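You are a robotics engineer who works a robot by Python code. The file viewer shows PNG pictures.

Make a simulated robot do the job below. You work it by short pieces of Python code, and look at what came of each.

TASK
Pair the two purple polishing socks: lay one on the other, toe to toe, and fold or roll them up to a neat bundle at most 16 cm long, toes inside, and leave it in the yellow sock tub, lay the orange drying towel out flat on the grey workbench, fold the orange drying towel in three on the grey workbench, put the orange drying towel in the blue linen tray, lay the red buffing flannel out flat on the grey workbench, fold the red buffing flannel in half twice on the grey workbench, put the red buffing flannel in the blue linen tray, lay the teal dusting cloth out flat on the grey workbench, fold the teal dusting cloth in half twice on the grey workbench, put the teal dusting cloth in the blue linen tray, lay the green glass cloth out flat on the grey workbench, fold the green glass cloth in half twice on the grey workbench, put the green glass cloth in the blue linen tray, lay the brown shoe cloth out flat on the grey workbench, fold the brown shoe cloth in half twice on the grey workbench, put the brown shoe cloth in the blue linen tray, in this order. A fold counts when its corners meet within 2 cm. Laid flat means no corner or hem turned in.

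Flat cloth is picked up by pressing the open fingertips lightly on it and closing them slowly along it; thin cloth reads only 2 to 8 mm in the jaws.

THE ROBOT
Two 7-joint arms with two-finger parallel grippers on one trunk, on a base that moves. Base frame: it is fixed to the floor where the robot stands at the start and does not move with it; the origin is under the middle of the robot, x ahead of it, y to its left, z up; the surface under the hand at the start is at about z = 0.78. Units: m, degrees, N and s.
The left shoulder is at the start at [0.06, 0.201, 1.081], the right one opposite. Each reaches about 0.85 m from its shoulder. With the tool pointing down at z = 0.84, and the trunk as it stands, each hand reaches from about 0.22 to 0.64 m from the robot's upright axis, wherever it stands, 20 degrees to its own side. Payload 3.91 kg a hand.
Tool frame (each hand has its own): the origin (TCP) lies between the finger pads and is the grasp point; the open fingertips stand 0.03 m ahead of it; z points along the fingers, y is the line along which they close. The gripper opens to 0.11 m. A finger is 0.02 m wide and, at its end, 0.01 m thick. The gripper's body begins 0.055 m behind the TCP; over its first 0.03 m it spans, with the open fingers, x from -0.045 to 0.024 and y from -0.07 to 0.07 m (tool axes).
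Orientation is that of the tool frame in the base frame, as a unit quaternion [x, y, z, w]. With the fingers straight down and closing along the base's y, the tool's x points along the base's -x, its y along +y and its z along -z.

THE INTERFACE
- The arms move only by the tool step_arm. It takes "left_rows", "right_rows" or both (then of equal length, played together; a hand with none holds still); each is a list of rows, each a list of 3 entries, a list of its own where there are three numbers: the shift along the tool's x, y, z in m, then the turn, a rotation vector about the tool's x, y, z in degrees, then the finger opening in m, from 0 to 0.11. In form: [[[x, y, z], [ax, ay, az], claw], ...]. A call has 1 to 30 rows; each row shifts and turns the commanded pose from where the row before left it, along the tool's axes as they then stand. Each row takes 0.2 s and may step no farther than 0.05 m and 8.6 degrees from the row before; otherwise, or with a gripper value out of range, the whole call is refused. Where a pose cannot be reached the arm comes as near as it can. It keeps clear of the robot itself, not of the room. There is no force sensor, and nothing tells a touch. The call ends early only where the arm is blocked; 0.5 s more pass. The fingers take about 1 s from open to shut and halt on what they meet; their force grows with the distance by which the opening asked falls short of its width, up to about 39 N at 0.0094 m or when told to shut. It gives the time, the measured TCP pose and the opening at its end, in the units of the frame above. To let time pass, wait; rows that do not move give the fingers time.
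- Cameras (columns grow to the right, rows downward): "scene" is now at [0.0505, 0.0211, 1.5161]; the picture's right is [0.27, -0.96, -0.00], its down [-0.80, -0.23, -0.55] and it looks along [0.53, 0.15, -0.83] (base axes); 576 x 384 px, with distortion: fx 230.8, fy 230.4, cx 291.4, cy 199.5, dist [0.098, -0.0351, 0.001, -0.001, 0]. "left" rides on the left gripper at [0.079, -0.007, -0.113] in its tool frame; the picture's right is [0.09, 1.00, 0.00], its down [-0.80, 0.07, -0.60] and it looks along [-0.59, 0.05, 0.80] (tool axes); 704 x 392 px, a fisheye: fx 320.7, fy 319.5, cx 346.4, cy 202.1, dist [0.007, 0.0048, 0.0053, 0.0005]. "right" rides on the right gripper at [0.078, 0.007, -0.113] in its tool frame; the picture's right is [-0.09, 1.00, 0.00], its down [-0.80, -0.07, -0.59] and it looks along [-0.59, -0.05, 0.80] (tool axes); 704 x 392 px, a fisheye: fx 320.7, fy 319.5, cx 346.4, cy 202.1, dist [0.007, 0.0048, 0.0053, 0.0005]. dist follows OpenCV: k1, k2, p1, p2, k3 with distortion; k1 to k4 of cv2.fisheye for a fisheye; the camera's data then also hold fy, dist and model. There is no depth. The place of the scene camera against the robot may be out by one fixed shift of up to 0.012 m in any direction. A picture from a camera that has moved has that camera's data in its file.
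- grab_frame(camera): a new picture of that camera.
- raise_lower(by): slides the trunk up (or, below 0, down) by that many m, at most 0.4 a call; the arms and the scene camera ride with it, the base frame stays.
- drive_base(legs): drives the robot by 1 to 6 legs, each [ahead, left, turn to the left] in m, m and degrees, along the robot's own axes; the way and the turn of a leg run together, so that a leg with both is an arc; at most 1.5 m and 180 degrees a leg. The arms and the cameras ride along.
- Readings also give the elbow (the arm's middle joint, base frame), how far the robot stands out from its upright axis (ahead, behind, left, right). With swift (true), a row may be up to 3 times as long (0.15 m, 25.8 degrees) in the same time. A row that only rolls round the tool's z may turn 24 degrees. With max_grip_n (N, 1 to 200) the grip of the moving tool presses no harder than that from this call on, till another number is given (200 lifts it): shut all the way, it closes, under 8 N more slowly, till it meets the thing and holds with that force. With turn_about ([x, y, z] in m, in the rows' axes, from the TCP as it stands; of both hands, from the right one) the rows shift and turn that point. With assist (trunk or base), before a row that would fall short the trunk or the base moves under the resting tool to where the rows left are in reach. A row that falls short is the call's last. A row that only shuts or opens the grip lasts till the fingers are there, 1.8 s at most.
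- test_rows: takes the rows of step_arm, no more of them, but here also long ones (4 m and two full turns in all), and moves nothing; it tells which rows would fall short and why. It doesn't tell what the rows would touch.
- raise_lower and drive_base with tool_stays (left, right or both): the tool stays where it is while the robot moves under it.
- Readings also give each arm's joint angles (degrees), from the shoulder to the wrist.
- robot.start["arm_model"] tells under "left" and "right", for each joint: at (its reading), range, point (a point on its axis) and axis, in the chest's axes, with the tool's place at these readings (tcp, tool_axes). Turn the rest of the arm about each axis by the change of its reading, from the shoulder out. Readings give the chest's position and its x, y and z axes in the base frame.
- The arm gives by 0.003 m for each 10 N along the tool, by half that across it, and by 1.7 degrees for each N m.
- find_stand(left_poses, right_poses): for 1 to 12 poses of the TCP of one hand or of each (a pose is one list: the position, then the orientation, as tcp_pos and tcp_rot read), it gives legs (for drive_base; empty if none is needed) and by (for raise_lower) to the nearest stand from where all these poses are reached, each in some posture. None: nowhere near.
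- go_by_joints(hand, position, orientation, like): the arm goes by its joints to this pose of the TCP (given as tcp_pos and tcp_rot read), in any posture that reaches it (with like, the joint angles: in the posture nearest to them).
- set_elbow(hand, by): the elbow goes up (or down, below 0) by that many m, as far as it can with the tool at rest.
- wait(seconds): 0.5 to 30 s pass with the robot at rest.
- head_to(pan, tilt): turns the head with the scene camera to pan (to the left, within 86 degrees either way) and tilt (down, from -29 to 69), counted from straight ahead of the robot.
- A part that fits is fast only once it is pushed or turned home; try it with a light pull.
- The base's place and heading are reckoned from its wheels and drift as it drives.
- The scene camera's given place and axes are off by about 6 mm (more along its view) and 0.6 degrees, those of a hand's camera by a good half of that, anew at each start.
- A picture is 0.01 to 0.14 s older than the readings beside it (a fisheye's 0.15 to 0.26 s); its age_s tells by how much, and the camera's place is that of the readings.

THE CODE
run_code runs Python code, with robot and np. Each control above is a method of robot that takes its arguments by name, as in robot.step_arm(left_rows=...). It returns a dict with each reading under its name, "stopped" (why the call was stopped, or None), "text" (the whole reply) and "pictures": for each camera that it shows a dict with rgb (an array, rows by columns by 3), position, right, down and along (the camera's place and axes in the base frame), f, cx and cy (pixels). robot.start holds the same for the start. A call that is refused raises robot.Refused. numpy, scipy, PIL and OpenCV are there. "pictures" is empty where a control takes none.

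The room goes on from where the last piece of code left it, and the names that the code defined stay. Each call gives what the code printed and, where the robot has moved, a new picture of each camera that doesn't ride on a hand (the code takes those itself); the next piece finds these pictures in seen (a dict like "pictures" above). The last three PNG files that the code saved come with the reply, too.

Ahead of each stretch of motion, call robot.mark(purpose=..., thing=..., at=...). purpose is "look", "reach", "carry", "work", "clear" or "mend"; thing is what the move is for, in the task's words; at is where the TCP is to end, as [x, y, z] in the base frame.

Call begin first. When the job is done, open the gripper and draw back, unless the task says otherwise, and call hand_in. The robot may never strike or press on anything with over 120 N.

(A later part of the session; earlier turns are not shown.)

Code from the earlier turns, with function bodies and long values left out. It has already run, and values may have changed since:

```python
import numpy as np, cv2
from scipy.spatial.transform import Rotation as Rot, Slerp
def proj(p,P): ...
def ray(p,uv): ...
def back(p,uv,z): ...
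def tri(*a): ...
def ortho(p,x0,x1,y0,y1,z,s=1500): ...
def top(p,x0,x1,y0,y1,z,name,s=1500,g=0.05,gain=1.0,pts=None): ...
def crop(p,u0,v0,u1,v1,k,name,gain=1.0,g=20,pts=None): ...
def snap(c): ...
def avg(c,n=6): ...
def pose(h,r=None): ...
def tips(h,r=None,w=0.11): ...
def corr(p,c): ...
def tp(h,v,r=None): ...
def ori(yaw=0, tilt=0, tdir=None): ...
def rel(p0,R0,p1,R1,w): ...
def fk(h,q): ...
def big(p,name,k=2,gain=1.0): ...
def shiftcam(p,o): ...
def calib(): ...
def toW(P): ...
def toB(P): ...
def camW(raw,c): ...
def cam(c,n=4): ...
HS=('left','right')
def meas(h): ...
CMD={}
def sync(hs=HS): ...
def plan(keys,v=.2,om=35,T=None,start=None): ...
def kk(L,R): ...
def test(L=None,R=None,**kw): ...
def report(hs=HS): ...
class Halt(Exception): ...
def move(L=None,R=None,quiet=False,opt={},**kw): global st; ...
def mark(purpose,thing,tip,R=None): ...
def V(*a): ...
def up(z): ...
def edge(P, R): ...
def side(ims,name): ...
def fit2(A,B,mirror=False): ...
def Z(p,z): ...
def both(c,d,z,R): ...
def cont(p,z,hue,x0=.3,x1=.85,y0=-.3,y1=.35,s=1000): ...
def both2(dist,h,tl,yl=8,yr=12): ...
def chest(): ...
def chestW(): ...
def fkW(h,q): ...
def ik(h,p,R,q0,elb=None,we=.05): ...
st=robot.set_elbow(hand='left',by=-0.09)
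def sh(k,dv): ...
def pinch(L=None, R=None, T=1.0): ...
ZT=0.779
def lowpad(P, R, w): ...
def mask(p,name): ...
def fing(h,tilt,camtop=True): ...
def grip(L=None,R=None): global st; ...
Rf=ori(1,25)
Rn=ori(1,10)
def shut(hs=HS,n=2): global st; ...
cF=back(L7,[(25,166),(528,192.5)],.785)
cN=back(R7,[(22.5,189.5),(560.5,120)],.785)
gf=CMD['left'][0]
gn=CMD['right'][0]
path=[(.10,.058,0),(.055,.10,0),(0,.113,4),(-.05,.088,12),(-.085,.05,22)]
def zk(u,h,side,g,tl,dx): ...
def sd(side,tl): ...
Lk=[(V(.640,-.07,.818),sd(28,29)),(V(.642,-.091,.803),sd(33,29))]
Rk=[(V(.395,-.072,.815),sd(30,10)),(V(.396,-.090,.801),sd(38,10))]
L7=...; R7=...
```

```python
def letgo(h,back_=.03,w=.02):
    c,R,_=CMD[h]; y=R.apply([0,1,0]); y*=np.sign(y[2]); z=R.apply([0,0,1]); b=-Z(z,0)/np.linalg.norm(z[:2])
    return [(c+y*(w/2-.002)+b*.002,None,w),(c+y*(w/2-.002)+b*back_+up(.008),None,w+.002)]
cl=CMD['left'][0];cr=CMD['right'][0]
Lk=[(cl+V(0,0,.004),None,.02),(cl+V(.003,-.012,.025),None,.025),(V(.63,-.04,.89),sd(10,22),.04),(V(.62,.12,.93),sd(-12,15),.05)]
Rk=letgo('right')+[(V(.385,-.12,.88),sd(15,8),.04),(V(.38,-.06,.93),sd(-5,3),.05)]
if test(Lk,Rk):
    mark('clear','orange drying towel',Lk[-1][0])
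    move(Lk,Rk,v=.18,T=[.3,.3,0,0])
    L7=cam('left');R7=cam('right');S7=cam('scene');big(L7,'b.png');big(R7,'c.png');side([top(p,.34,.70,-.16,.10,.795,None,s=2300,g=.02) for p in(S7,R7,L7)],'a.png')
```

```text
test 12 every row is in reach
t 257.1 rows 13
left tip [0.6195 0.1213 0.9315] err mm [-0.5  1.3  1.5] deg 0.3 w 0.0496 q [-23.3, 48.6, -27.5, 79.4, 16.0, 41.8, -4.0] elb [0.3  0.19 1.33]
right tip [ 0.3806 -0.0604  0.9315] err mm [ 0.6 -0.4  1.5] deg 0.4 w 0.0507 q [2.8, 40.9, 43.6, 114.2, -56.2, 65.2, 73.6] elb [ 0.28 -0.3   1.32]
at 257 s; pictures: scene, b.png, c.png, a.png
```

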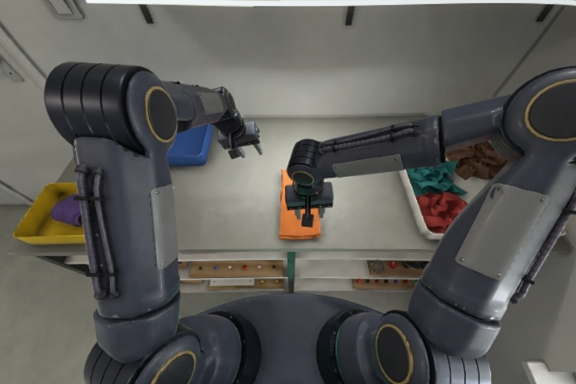

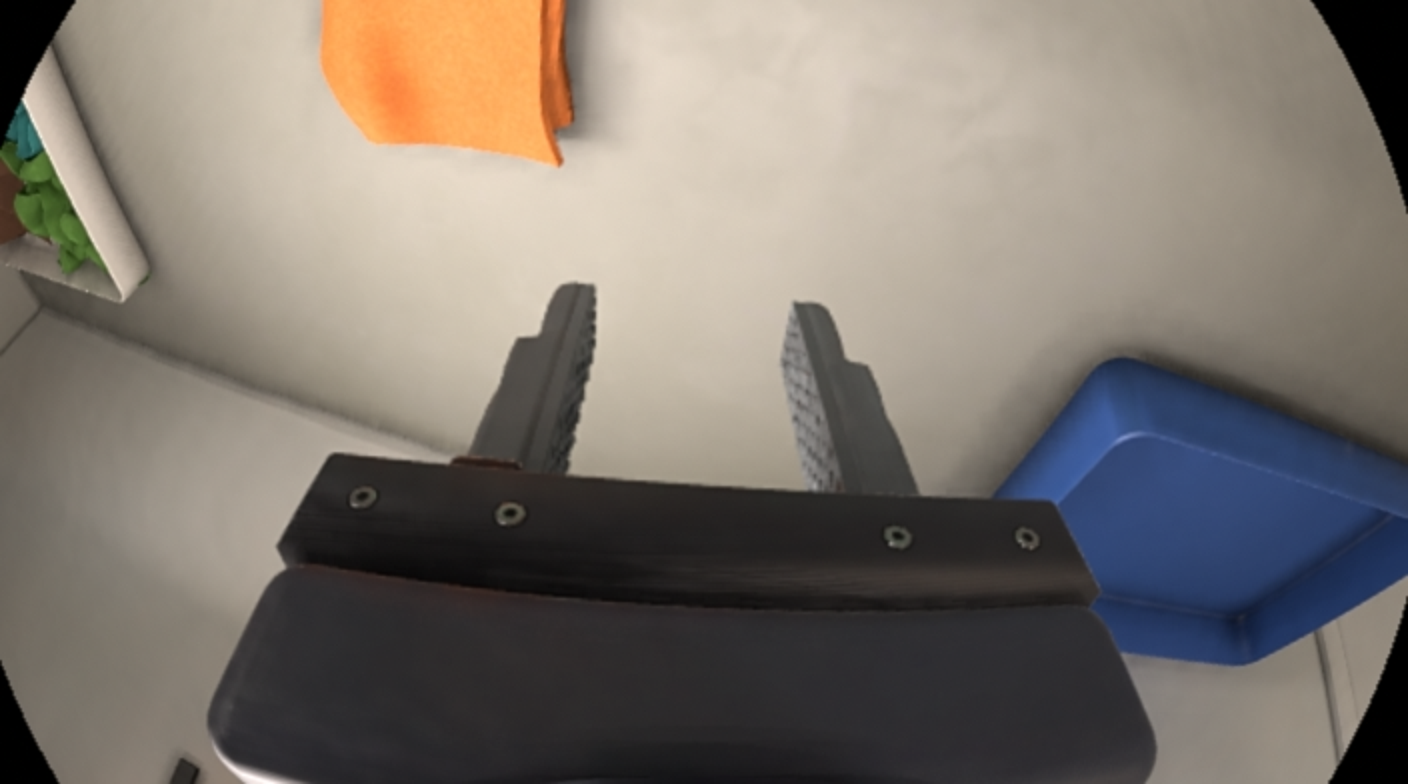

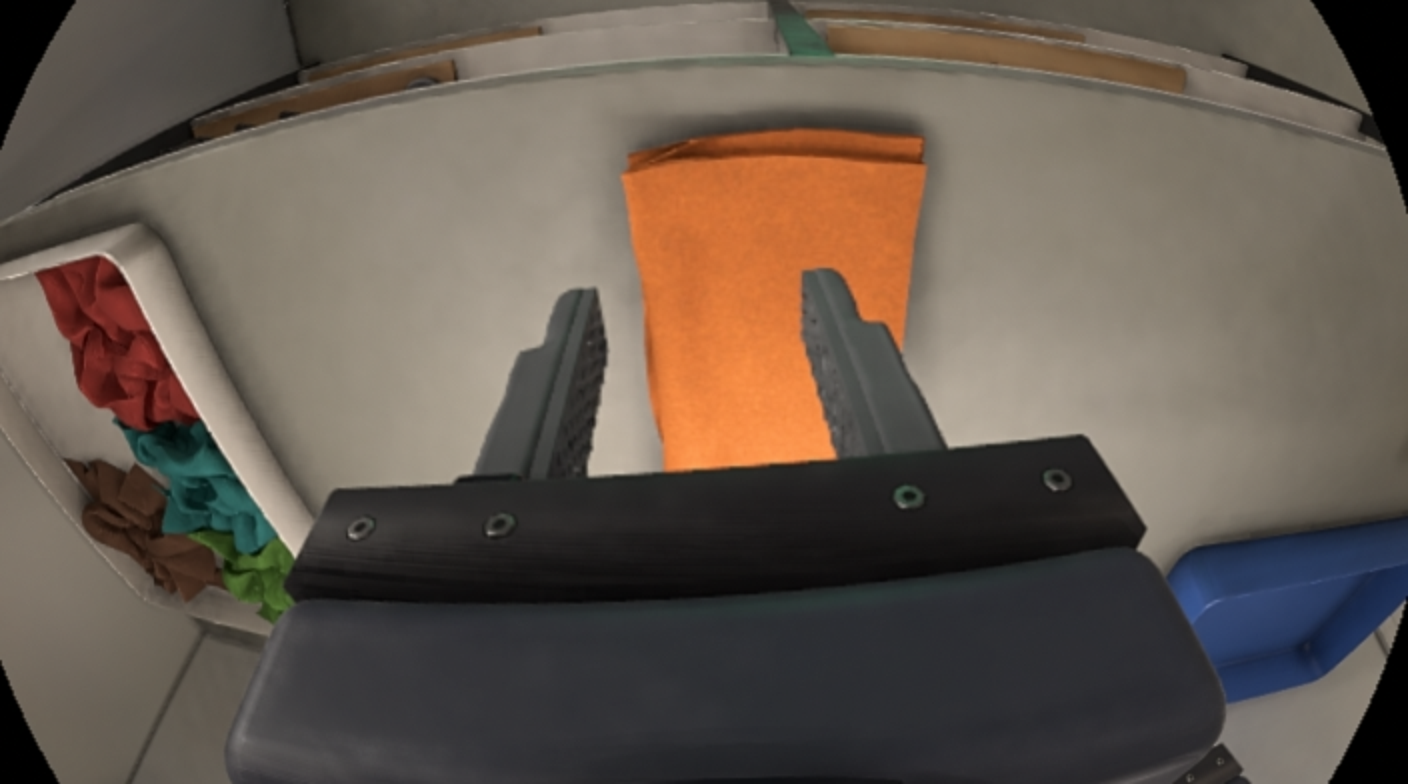

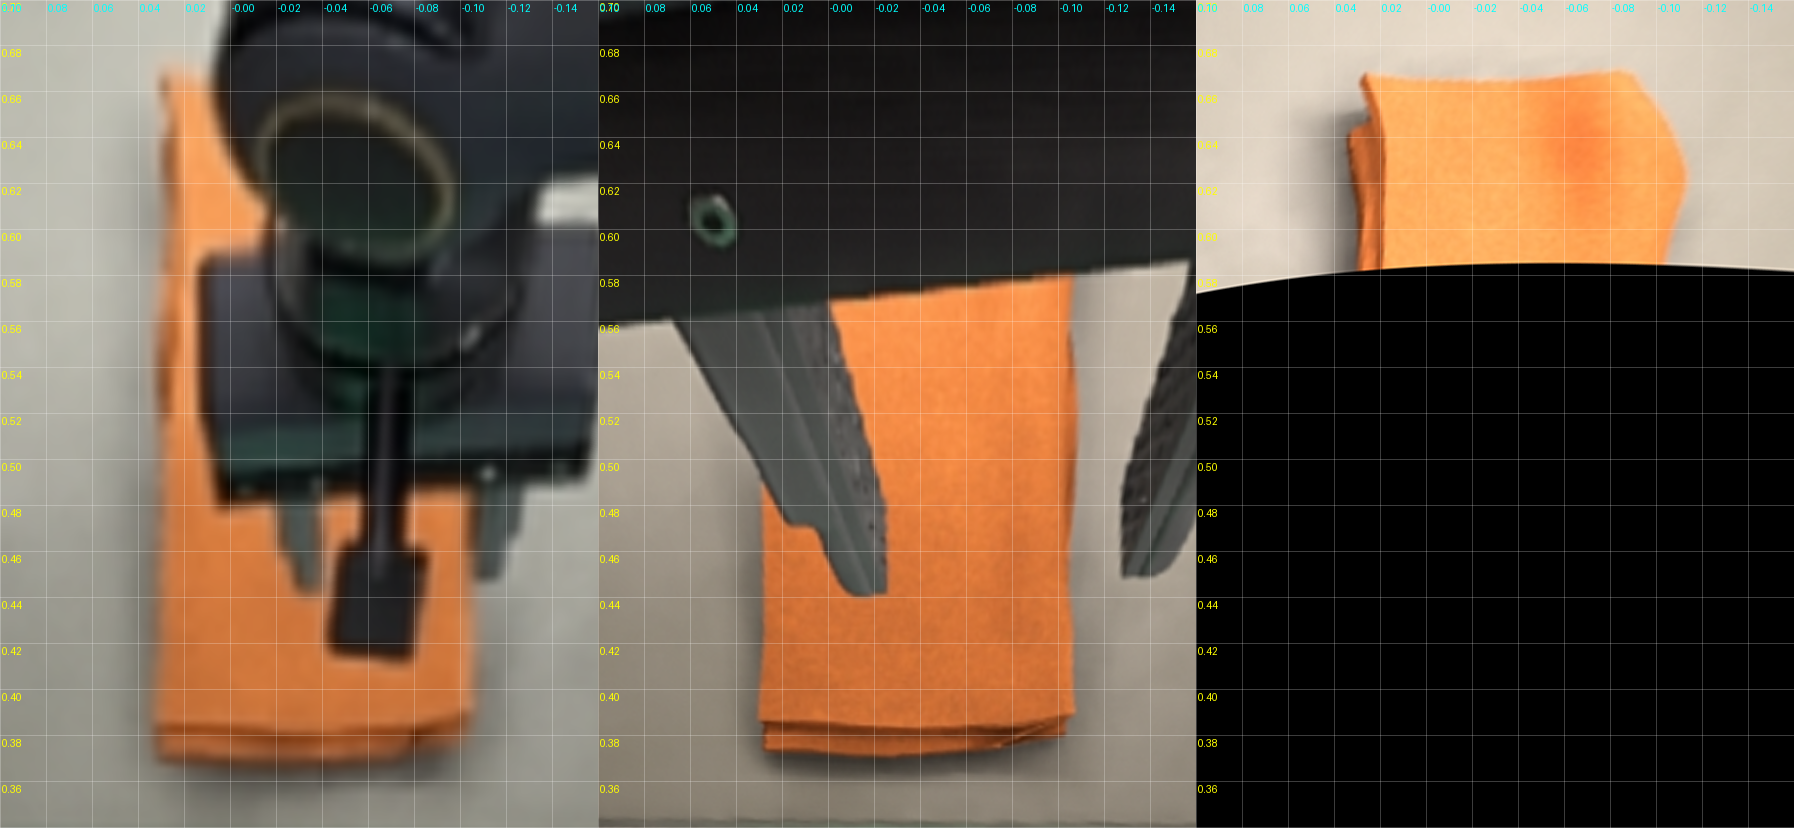

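```python
side([crop(L7,140,0,310,100,5,None,g=10),crop(S7,265,155,335,250,6,None,g=10)],'a.png')
crop(R7,300,45,480,115,8,'b.png',g=10,gain=1.2)
```

```text
at 257 s; pictures: a.png, b.png
```

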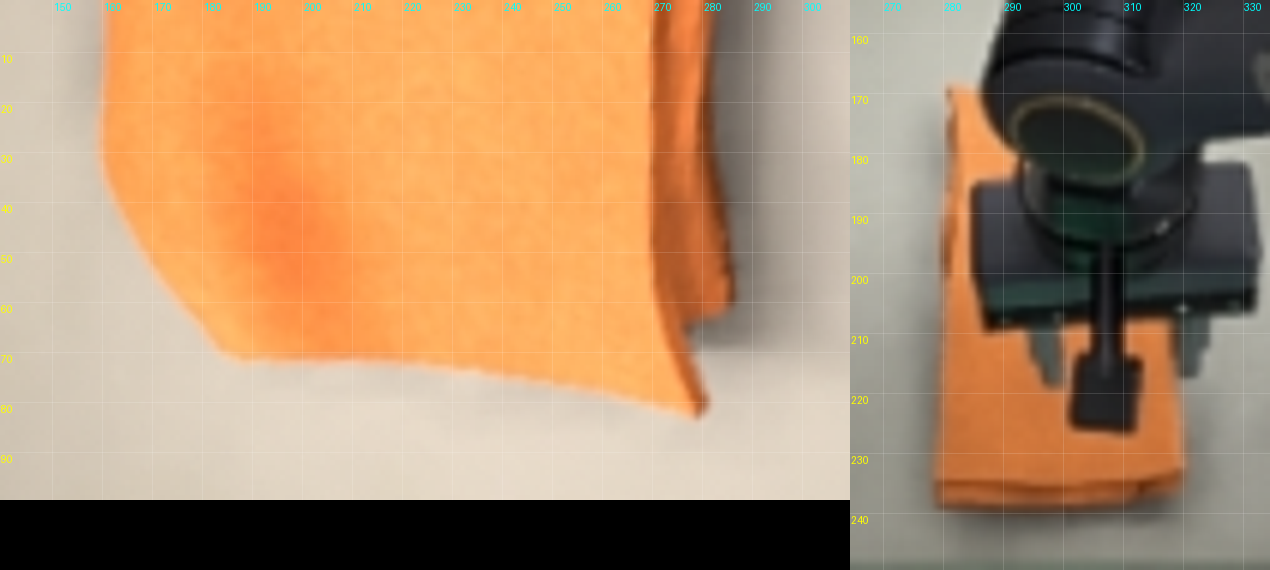

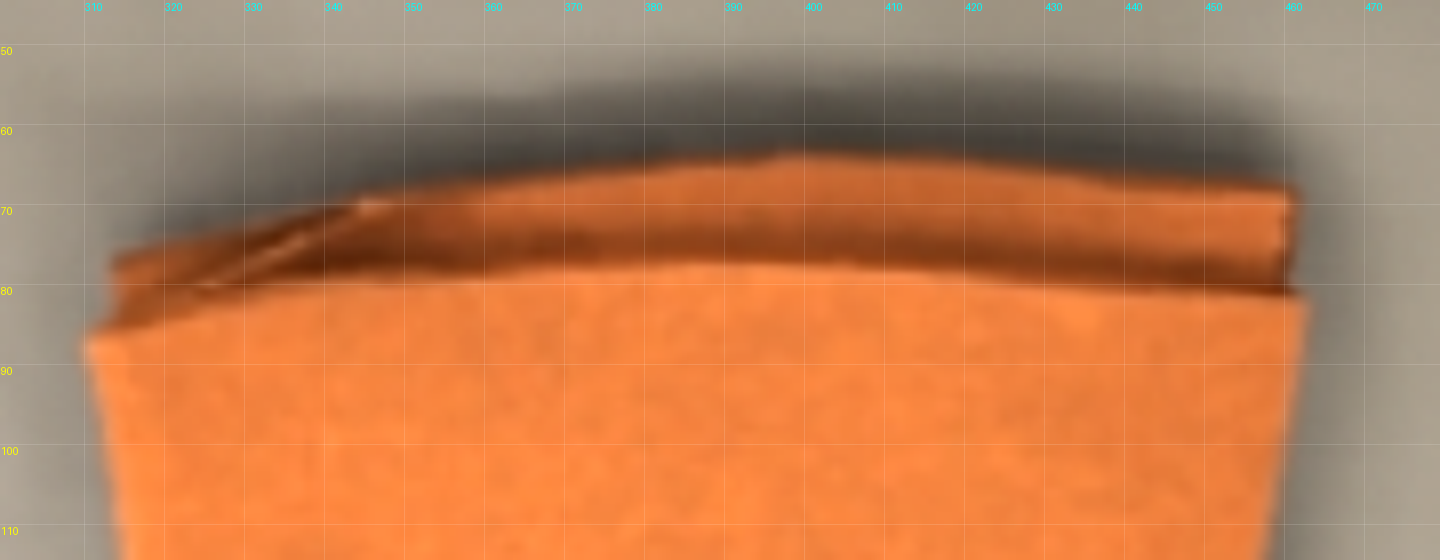

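```python
print('A near',tri((R7,(463,82)),(S7,(278.8,234.5))))
print('crease2 near',tri((R7,(461.5,68)),(S7,(279,239))))
print('crease1 near',tri((R7,(310,87)),(S7,(320.3,232.5))))
print('C near',tri((R7,(313.3,77)),(S7,(319.3,236))))
print('A far',tri((L7,(279.5,83)),(S7,(280.8,169))))
for z in(.785,.79,.8,.81): print(z,back(L7,[(286.5,60),(186,71.5),(160,30)],z).round(3).tolist())
```

```text
A near (array([0.3894, 0.0326, 0.7864]), [0.0001, 0.0001])
crease2 near (array([0.3782, 0.0325, 0.7761]), [0.0007, 0.0007])
crease1 near (array([ 0.3839, -0.1033,  0.8115]), [0.0006, 0.0006])
C near (array([ 0.3799, -0.1022,  0.7943]), [0.0014, 0.0014])
A far (array([0.6644, 0.0291, 0.7994]), [0.0005, 0.0005])
0.785 [[0.646, 0.03, 0.785], [0.676, -0.096, 0.785], [0.624, -0.122, 0.785]]
0.79 [[0.644, 0.032, 0.79], [0.673, -0.091, 0.79], [0.622, -0.118, 0.79]]
0.8 [[0.638, 0.036, 0.8], [0.666, -0.083, 0.8], [0.617, -0.108, 0.8]]
0.81 [[0.633, 0.04, 0.81], [0.66, -0.074, 0.81], [0.613, -0.098, 0.81]]
at 257 s; pictures: none, as the robot has not moved
```

```python
Lk=[(V(.665,-.055,.87),sd(8,14),.04)];Rk=[(V(.38,-.20,.90),sd(20,0),.04)]
if test(Lk,Rk):
    mark('look','orange drying towel',Lk[-1][0])
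    move(Lk,Rk,v=.2)
    L8=cam('left');R8=cam('right');S8=cam('scene');big(L8,'b.png');big(R8,'c.png');side([top(p,.34,.70,-.16,.10,.795,None,s=2300,g=.02) for p in(S8,R8,L8)],'a.png')
```

```text
test 6 every row is in reach
t 259.9 rows 6
left tip [ 0.6667 -0.0557  0.8717] err mm [ 1.7 -0.7  1.7] deg 0.3 w 0.0397 q [-37.7, 83.9, -38.2, 36.5, 7.4, 64.4, 26.3] elb [0.33 0.02 1.19]
right tip [ 0.3802 -0.1995  0.9012] err mm [0.2 0.5 1.2] deg 0.2 w 0.0405 q [55.3, 34.4, 56.3, 120.0, -40.4, 46.8, 24.9] elb [ 0.17 -0.45  1.29]
at 260 s; pictures: scene, b.png, c.png, a.png
```

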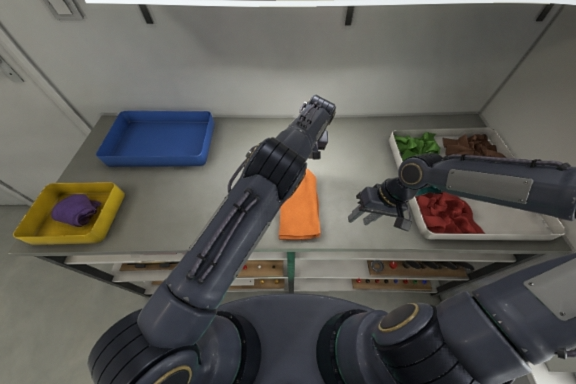

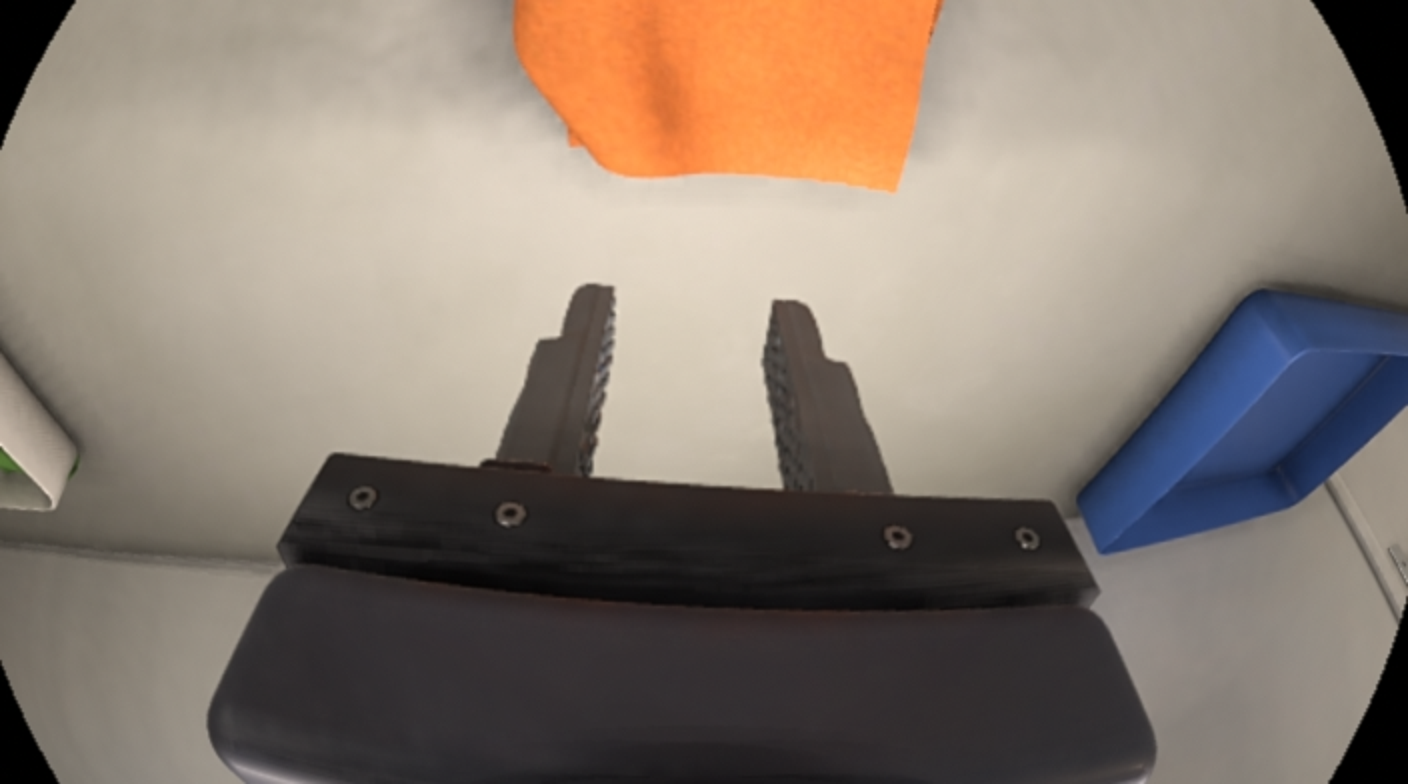

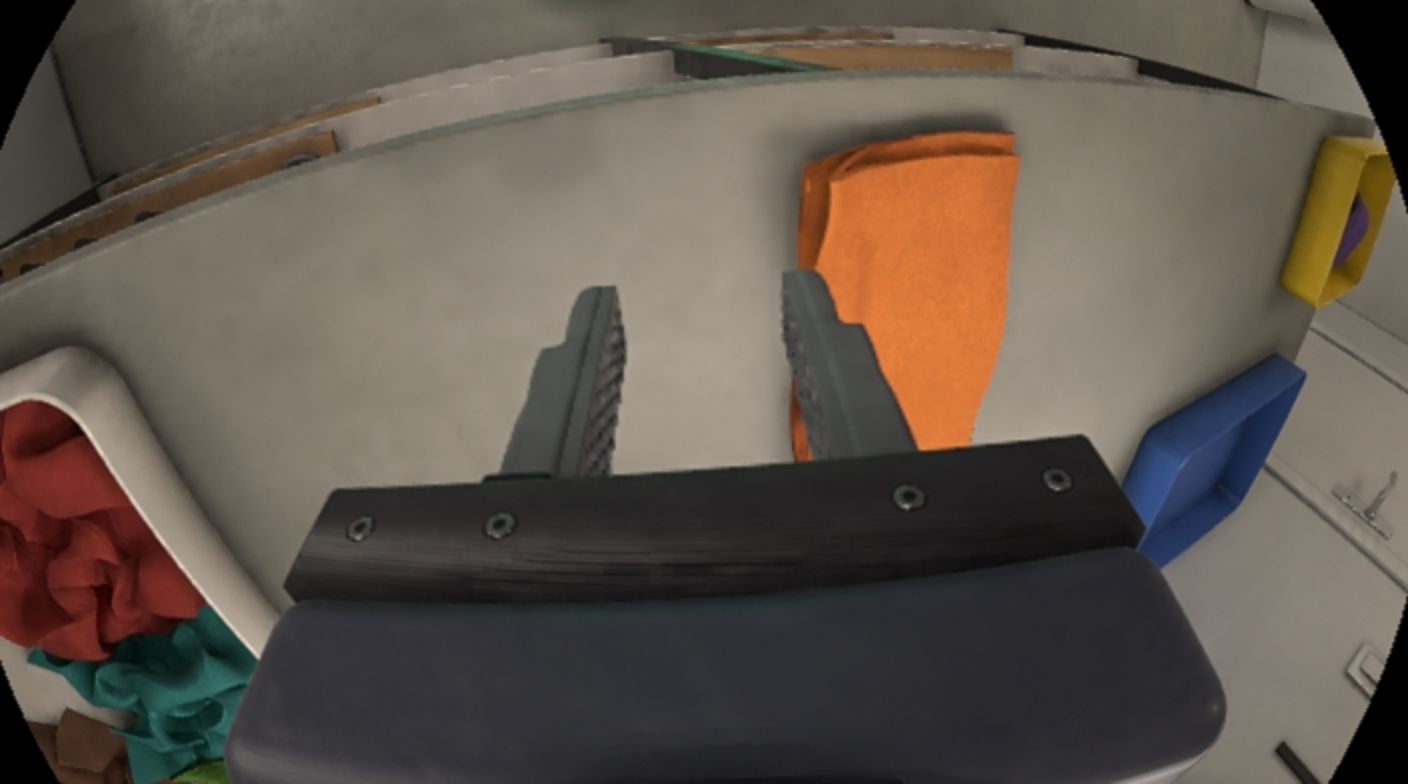

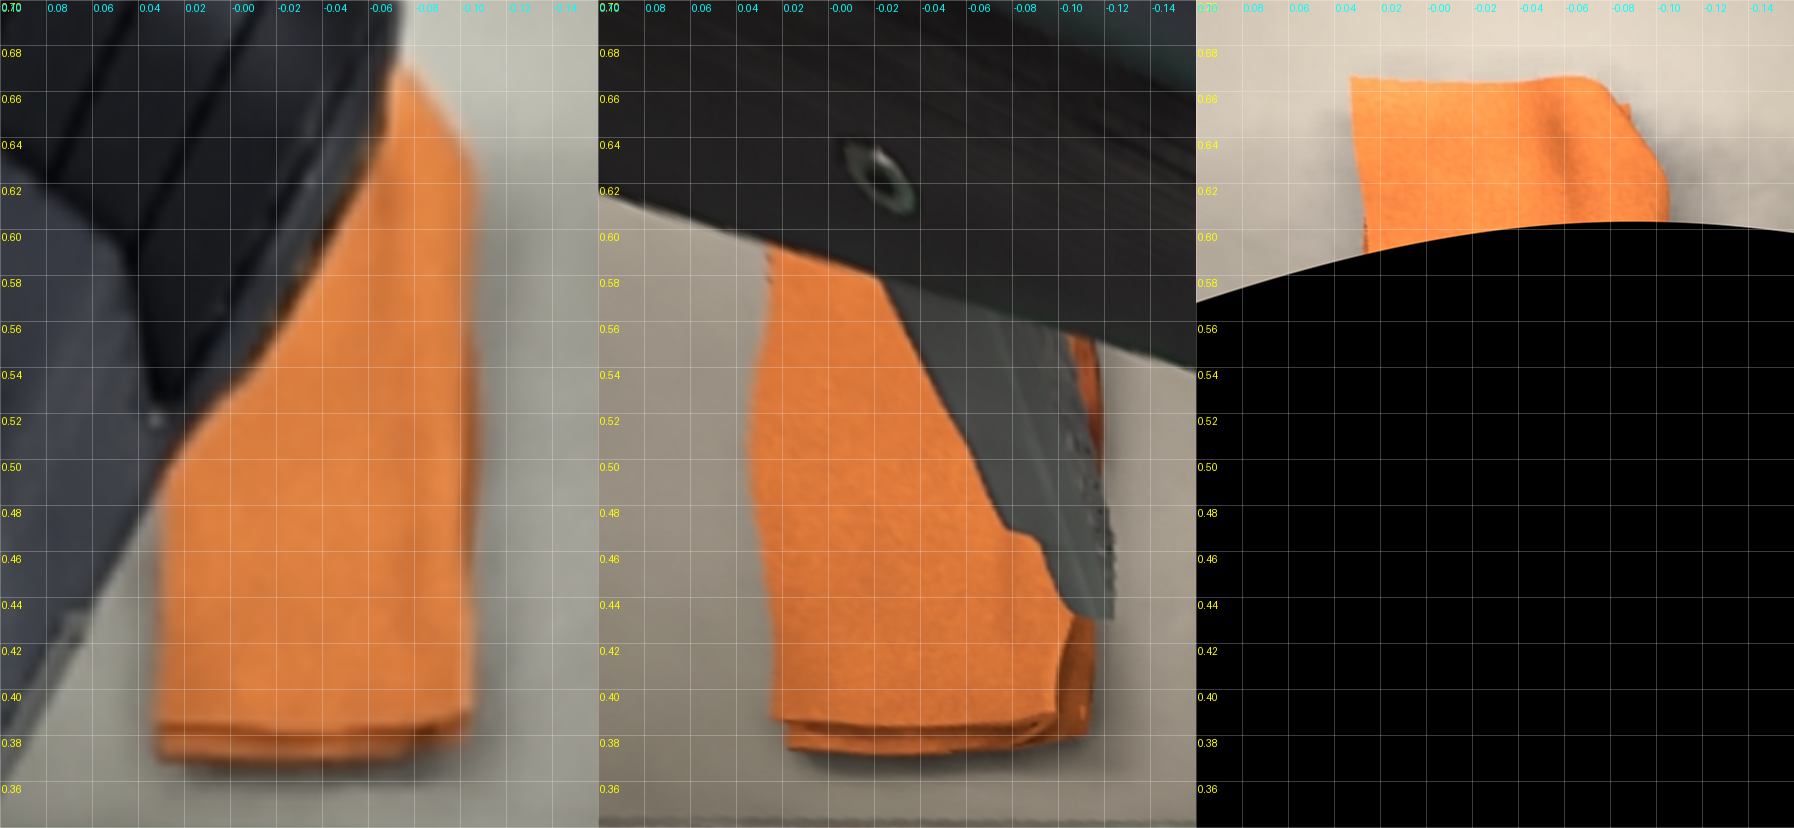

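```python
Af,e=tri((L7,(279.5,83)),(L8,(448,96)));print(Af,e)
print('C far',back(L8,(285,73.5),.783))
print('A near',tri((R7,(463,82)),(R8,(510,77.5))),'cr2',tri((R7,(461.5,68)),(R8,(507,66))),'cr1',tri((R7,(310,87)),(R8,(415,91))),'C',tri((R7,(313.3,77)),(R8,(402,83))),sep='\n')
Rs=ori(0,45,-90)
P0=V(.660,.050,ZT+.001)
Lk=[(V(.66,.02,.865),ori(0,20,-80)),(lowpad(P0+up(.012),Rs,.032),Rs,.032)]
if test(Lk):
    mark('mend','orange drying towel',Lk[-1][0],Rs)
    move(Lk,v=.15)
    L9=cam('left');big(L9,'b.png')
```

```text
[0.6633 0.0298 0.8015] [0.0003, 0.0003]
C far [ 0.6615 -0.0883  0.783 ]
A near
(array([0.3893, 0.0321, 0.7888]), [0.0005, 0.0005])
cr2
(array([0.3772, 0.031 , 0.7833]), [0.0004, 0.0004])
cr1
(array([ 0.3866, -0.1052,  0.8053]), [0.0002, 0.0002])
C
(array([ 0.3845, -0.1059,  0.7835]), [0.0005, 0.0005])
test 10 every row is in reach
t 263.5 rows 10
left tip [0.6595 0.0405 0.8117] err mm [-0.5  1.9  1.3] deg 0.1 w 0.0318 q [1.7, 78.0, -5.9, 44.0, 34.8, 64.0, -20.2] elb [0.39 0.23 1.14]
at 263 s; pictures: scene, b.png
```

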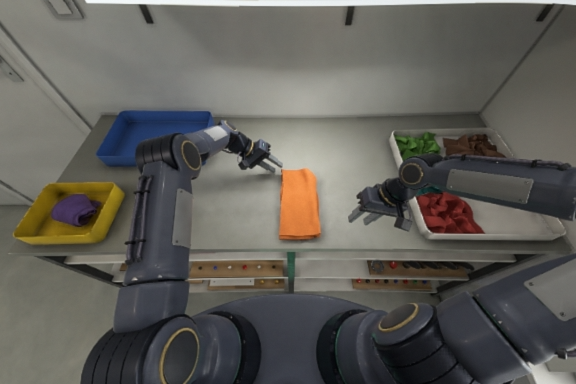

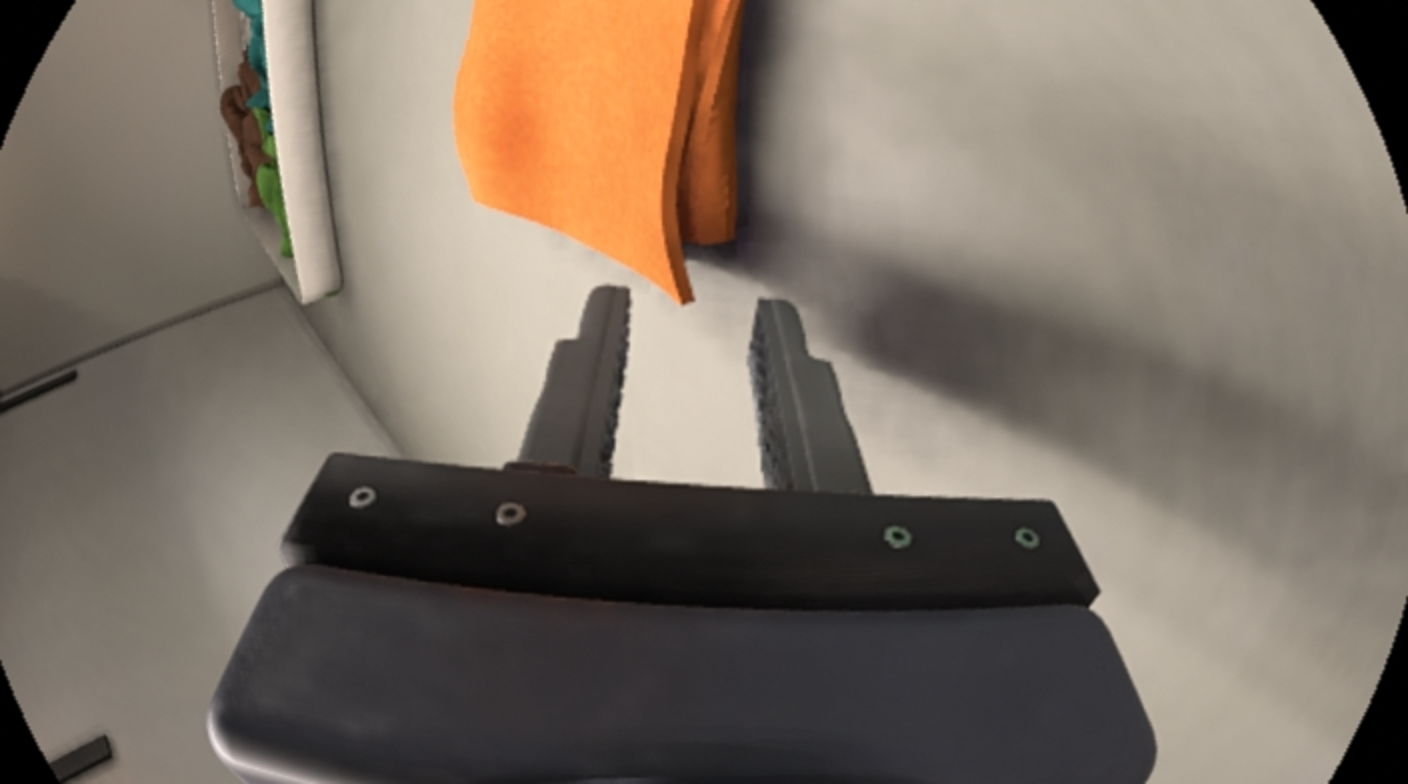

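```python
import inspect
import os
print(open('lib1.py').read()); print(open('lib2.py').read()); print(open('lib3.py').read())
ps=cam('scene'); pl=cam('left'); 
big(ps,'a.png'); big(pl,'b.png'); top(ps,.33,.75,-.2,.15,.79,'c.png')
```

```text
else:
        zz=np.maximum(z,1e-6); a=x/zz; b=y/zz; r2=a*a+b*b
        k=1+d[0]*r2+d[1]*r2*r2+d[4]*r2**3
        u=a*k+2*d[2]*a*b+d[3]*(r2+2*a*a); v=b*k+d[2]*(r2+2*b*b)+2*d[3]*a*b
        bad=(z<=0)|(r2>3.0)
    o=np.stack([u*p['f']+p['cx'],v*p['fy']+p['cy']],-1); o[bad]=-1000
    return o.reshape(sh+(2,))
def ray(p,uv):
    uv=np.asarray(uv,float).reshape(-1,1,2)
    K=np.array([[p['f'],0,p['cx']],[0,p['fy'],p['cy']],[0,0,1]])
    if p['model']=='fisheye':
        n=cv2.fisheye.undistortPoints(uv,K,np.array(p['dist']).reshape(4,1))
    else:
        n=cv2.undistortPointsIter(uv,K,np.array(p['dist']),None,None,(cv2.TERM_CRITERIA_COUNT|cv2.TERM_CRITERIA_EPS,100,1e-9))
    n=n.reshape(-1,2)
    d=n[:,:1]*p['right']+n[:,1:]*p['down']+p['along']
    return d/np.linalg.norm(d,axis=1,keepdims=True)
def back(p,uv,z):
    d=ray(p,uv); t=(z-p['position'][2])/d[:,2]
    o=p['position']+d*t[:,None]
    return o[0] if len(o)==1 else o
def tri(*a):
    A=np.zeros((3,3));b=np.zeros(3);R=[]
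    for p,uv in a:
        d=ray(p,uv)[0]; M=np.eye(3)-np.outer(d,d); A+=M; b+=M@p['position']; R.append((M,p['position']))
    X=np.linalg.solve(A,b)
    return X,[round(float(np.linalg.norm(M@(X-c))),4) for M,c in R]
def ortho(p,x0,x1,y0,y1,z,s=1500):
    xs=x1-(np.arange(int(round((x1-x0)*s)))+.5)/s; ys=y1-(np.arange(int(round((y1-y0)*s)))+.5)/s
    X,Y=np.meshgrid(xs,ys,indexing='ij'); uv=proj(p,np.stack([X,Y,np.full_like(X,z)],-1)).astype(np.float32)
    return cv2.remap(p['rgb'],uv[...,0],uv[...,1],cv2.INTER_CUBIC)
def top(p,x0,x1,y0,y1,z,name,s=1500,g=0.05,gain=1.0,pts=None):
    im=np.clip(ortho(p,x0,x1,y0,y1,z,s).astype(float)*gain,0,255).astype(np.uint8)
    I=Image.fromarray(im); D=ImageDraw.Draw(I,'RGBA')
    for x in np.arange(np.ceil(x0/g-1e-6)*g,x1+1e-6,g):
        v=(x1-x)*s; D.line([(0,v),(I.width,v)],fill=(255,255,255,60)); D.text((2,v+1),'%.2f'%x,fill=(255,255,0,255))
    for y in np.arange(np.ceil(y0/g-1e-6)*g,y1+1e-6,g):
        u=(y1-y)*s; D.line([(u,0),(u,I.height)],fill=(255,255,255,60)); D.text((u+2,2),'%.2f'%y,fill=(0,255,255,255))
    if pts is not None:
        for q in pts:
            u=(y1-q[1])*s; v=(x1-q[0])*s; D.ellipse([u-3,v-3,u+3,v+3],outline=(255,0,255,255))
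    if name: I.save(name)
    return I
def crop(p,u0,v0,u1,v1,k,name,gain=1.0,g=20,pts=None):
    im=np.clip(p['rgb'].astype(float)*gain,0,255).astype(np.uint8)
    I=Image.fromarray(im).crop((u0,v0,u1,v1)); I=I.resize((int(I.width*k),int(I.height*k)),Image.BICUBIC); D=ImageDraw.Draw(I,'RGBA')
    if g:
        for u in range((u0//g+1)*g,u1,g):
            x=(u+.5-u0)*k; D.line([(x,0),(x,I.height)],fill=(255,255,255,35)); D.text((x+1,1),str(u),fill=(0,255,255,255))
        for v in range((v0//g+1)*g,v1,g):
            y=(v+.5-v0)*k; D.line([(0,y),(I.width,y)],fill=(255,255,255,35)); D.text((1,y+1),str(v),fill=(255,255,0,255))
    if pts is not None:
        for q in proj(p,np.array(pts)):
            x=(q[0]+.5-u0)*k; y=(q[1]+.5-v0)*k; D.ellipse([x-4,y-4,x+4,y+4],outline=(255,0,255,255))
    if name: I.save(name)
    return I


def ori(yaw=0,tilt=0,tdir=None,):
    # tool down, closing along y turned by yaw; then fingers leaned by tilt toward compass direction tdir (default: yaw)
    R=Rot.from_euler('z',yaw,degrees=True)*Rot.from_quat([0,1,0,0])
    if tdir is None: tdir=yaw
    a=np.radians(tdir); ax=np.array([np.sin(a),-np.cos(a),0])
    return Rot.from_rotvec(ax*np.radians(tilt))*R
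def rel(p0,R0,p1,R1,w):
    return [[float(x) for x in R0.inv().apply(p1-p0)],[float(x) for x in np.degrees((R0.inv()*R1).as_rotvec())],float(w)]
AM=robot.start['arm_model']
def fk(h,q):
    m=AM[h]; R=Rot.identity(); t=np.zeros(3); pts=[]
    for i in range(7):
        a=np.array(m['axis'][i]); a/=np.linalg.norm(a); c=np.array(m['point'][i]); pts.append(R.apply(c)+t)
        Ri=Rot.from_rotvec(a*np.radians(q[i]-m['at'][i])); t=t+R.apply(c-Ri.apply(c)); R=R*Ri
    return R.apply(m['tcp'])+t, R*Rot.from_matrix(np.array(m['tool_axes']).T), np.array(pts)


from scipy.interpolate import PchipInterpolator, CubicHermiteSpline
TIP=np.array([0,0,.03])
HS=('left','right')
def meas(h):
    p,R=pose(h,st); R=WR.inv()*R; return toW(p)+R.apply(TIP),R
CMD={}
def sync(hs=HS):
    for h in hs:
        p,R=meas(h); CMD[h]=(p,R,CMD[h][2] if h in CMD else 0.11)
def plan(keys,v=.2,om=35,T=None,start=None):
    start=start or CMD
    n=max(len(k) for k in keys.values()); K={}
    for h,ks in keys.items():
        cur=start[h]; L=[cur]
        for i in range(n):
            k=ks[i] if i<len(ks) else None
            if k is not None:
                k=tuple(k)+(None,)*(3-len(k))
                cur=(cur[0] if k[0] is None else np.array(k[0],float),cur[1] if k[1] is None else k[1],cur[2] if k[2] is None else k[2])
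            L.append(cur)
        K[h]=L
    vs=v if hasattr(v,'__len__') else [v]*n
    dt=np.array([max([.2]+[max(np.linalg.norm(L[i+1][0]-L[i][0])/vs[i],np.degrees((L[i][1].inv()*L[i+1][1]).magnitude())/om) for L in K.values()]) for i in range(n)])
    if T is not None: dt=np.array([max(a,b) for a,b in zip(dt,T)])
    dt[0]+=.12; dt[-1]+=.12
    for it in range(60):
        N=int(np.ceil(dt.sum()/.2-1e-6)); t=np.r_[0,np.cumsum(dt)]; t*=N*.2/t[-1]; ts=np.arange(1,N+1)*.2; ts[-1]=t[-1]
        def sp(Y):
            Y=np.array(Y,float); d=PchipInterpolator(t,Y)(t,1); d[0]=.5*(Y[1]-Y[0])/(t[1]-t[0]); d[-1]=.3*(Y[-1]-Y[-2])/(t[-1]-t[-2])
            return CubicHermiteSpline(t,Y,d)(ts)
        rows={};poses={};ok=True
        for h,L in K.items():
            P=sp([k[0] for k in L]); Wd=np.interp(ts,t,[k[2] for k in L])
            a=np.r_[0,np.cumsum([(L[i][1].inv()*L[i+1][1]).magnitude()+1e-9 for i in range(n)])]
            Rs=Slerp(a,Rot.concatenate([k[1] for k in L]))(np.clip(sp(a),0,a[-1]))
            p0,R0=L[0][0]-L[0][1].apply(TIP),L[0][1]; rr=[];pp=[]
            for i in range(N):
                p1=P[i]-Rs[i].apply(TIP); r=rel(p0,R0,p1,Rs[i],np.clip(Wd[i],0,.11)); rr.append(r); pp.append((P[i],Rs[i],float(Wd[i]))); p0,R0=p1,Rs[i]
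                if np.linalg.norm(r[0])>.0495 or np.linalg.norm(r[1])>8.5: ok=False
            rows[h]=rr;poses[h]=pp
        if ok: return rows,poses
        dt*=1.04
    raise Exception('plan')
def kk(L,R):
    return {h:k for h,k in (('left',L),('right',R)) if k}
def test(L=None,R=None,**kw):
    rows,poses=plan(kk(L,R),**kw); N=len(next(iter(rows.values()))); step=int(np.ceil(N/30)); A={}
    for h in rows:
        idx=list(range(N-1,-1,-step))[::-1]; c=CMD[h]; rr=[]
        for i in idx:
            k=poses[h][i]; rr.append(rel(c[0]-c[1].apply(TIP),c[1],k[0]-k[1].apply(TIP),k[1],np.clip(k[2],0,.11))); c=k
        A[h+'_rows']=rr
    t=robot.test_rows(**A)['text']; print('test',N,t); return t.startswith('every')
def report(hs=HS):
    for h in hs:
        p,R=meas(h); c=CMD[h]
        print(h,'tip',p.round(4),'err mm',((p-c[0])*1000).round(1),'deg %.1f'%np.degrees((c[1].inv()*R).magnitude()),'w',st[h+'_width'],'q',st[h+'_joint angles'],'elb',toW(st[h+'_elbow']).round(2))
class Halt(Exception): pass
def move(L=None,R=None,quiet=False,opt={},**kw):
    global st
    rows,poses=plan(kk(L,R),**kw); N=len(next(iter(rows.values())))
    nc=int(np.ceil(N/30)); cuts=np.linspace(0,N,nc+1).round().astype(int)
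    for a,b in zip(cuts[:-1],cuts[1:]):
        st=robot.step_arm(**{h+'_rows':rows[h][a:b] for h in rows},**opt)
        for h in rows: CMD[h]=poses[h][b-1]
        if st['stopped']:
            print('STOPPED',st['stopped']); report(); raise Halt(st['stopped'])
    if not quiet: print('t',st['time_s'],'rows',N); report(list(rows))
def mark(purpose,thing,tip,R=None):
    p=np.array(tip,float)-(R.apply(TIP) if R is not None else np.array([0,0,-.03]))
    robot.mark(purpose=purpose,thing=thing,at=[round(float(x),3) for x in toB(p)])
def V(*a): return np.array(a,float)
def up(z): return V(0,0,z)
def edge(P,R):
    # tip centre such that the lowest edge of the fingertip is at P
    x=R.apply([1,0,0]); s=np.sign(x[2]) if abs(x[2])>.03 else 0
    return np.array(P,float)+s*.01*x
at 263 s; pictures: a.png, b.png, c.png
```

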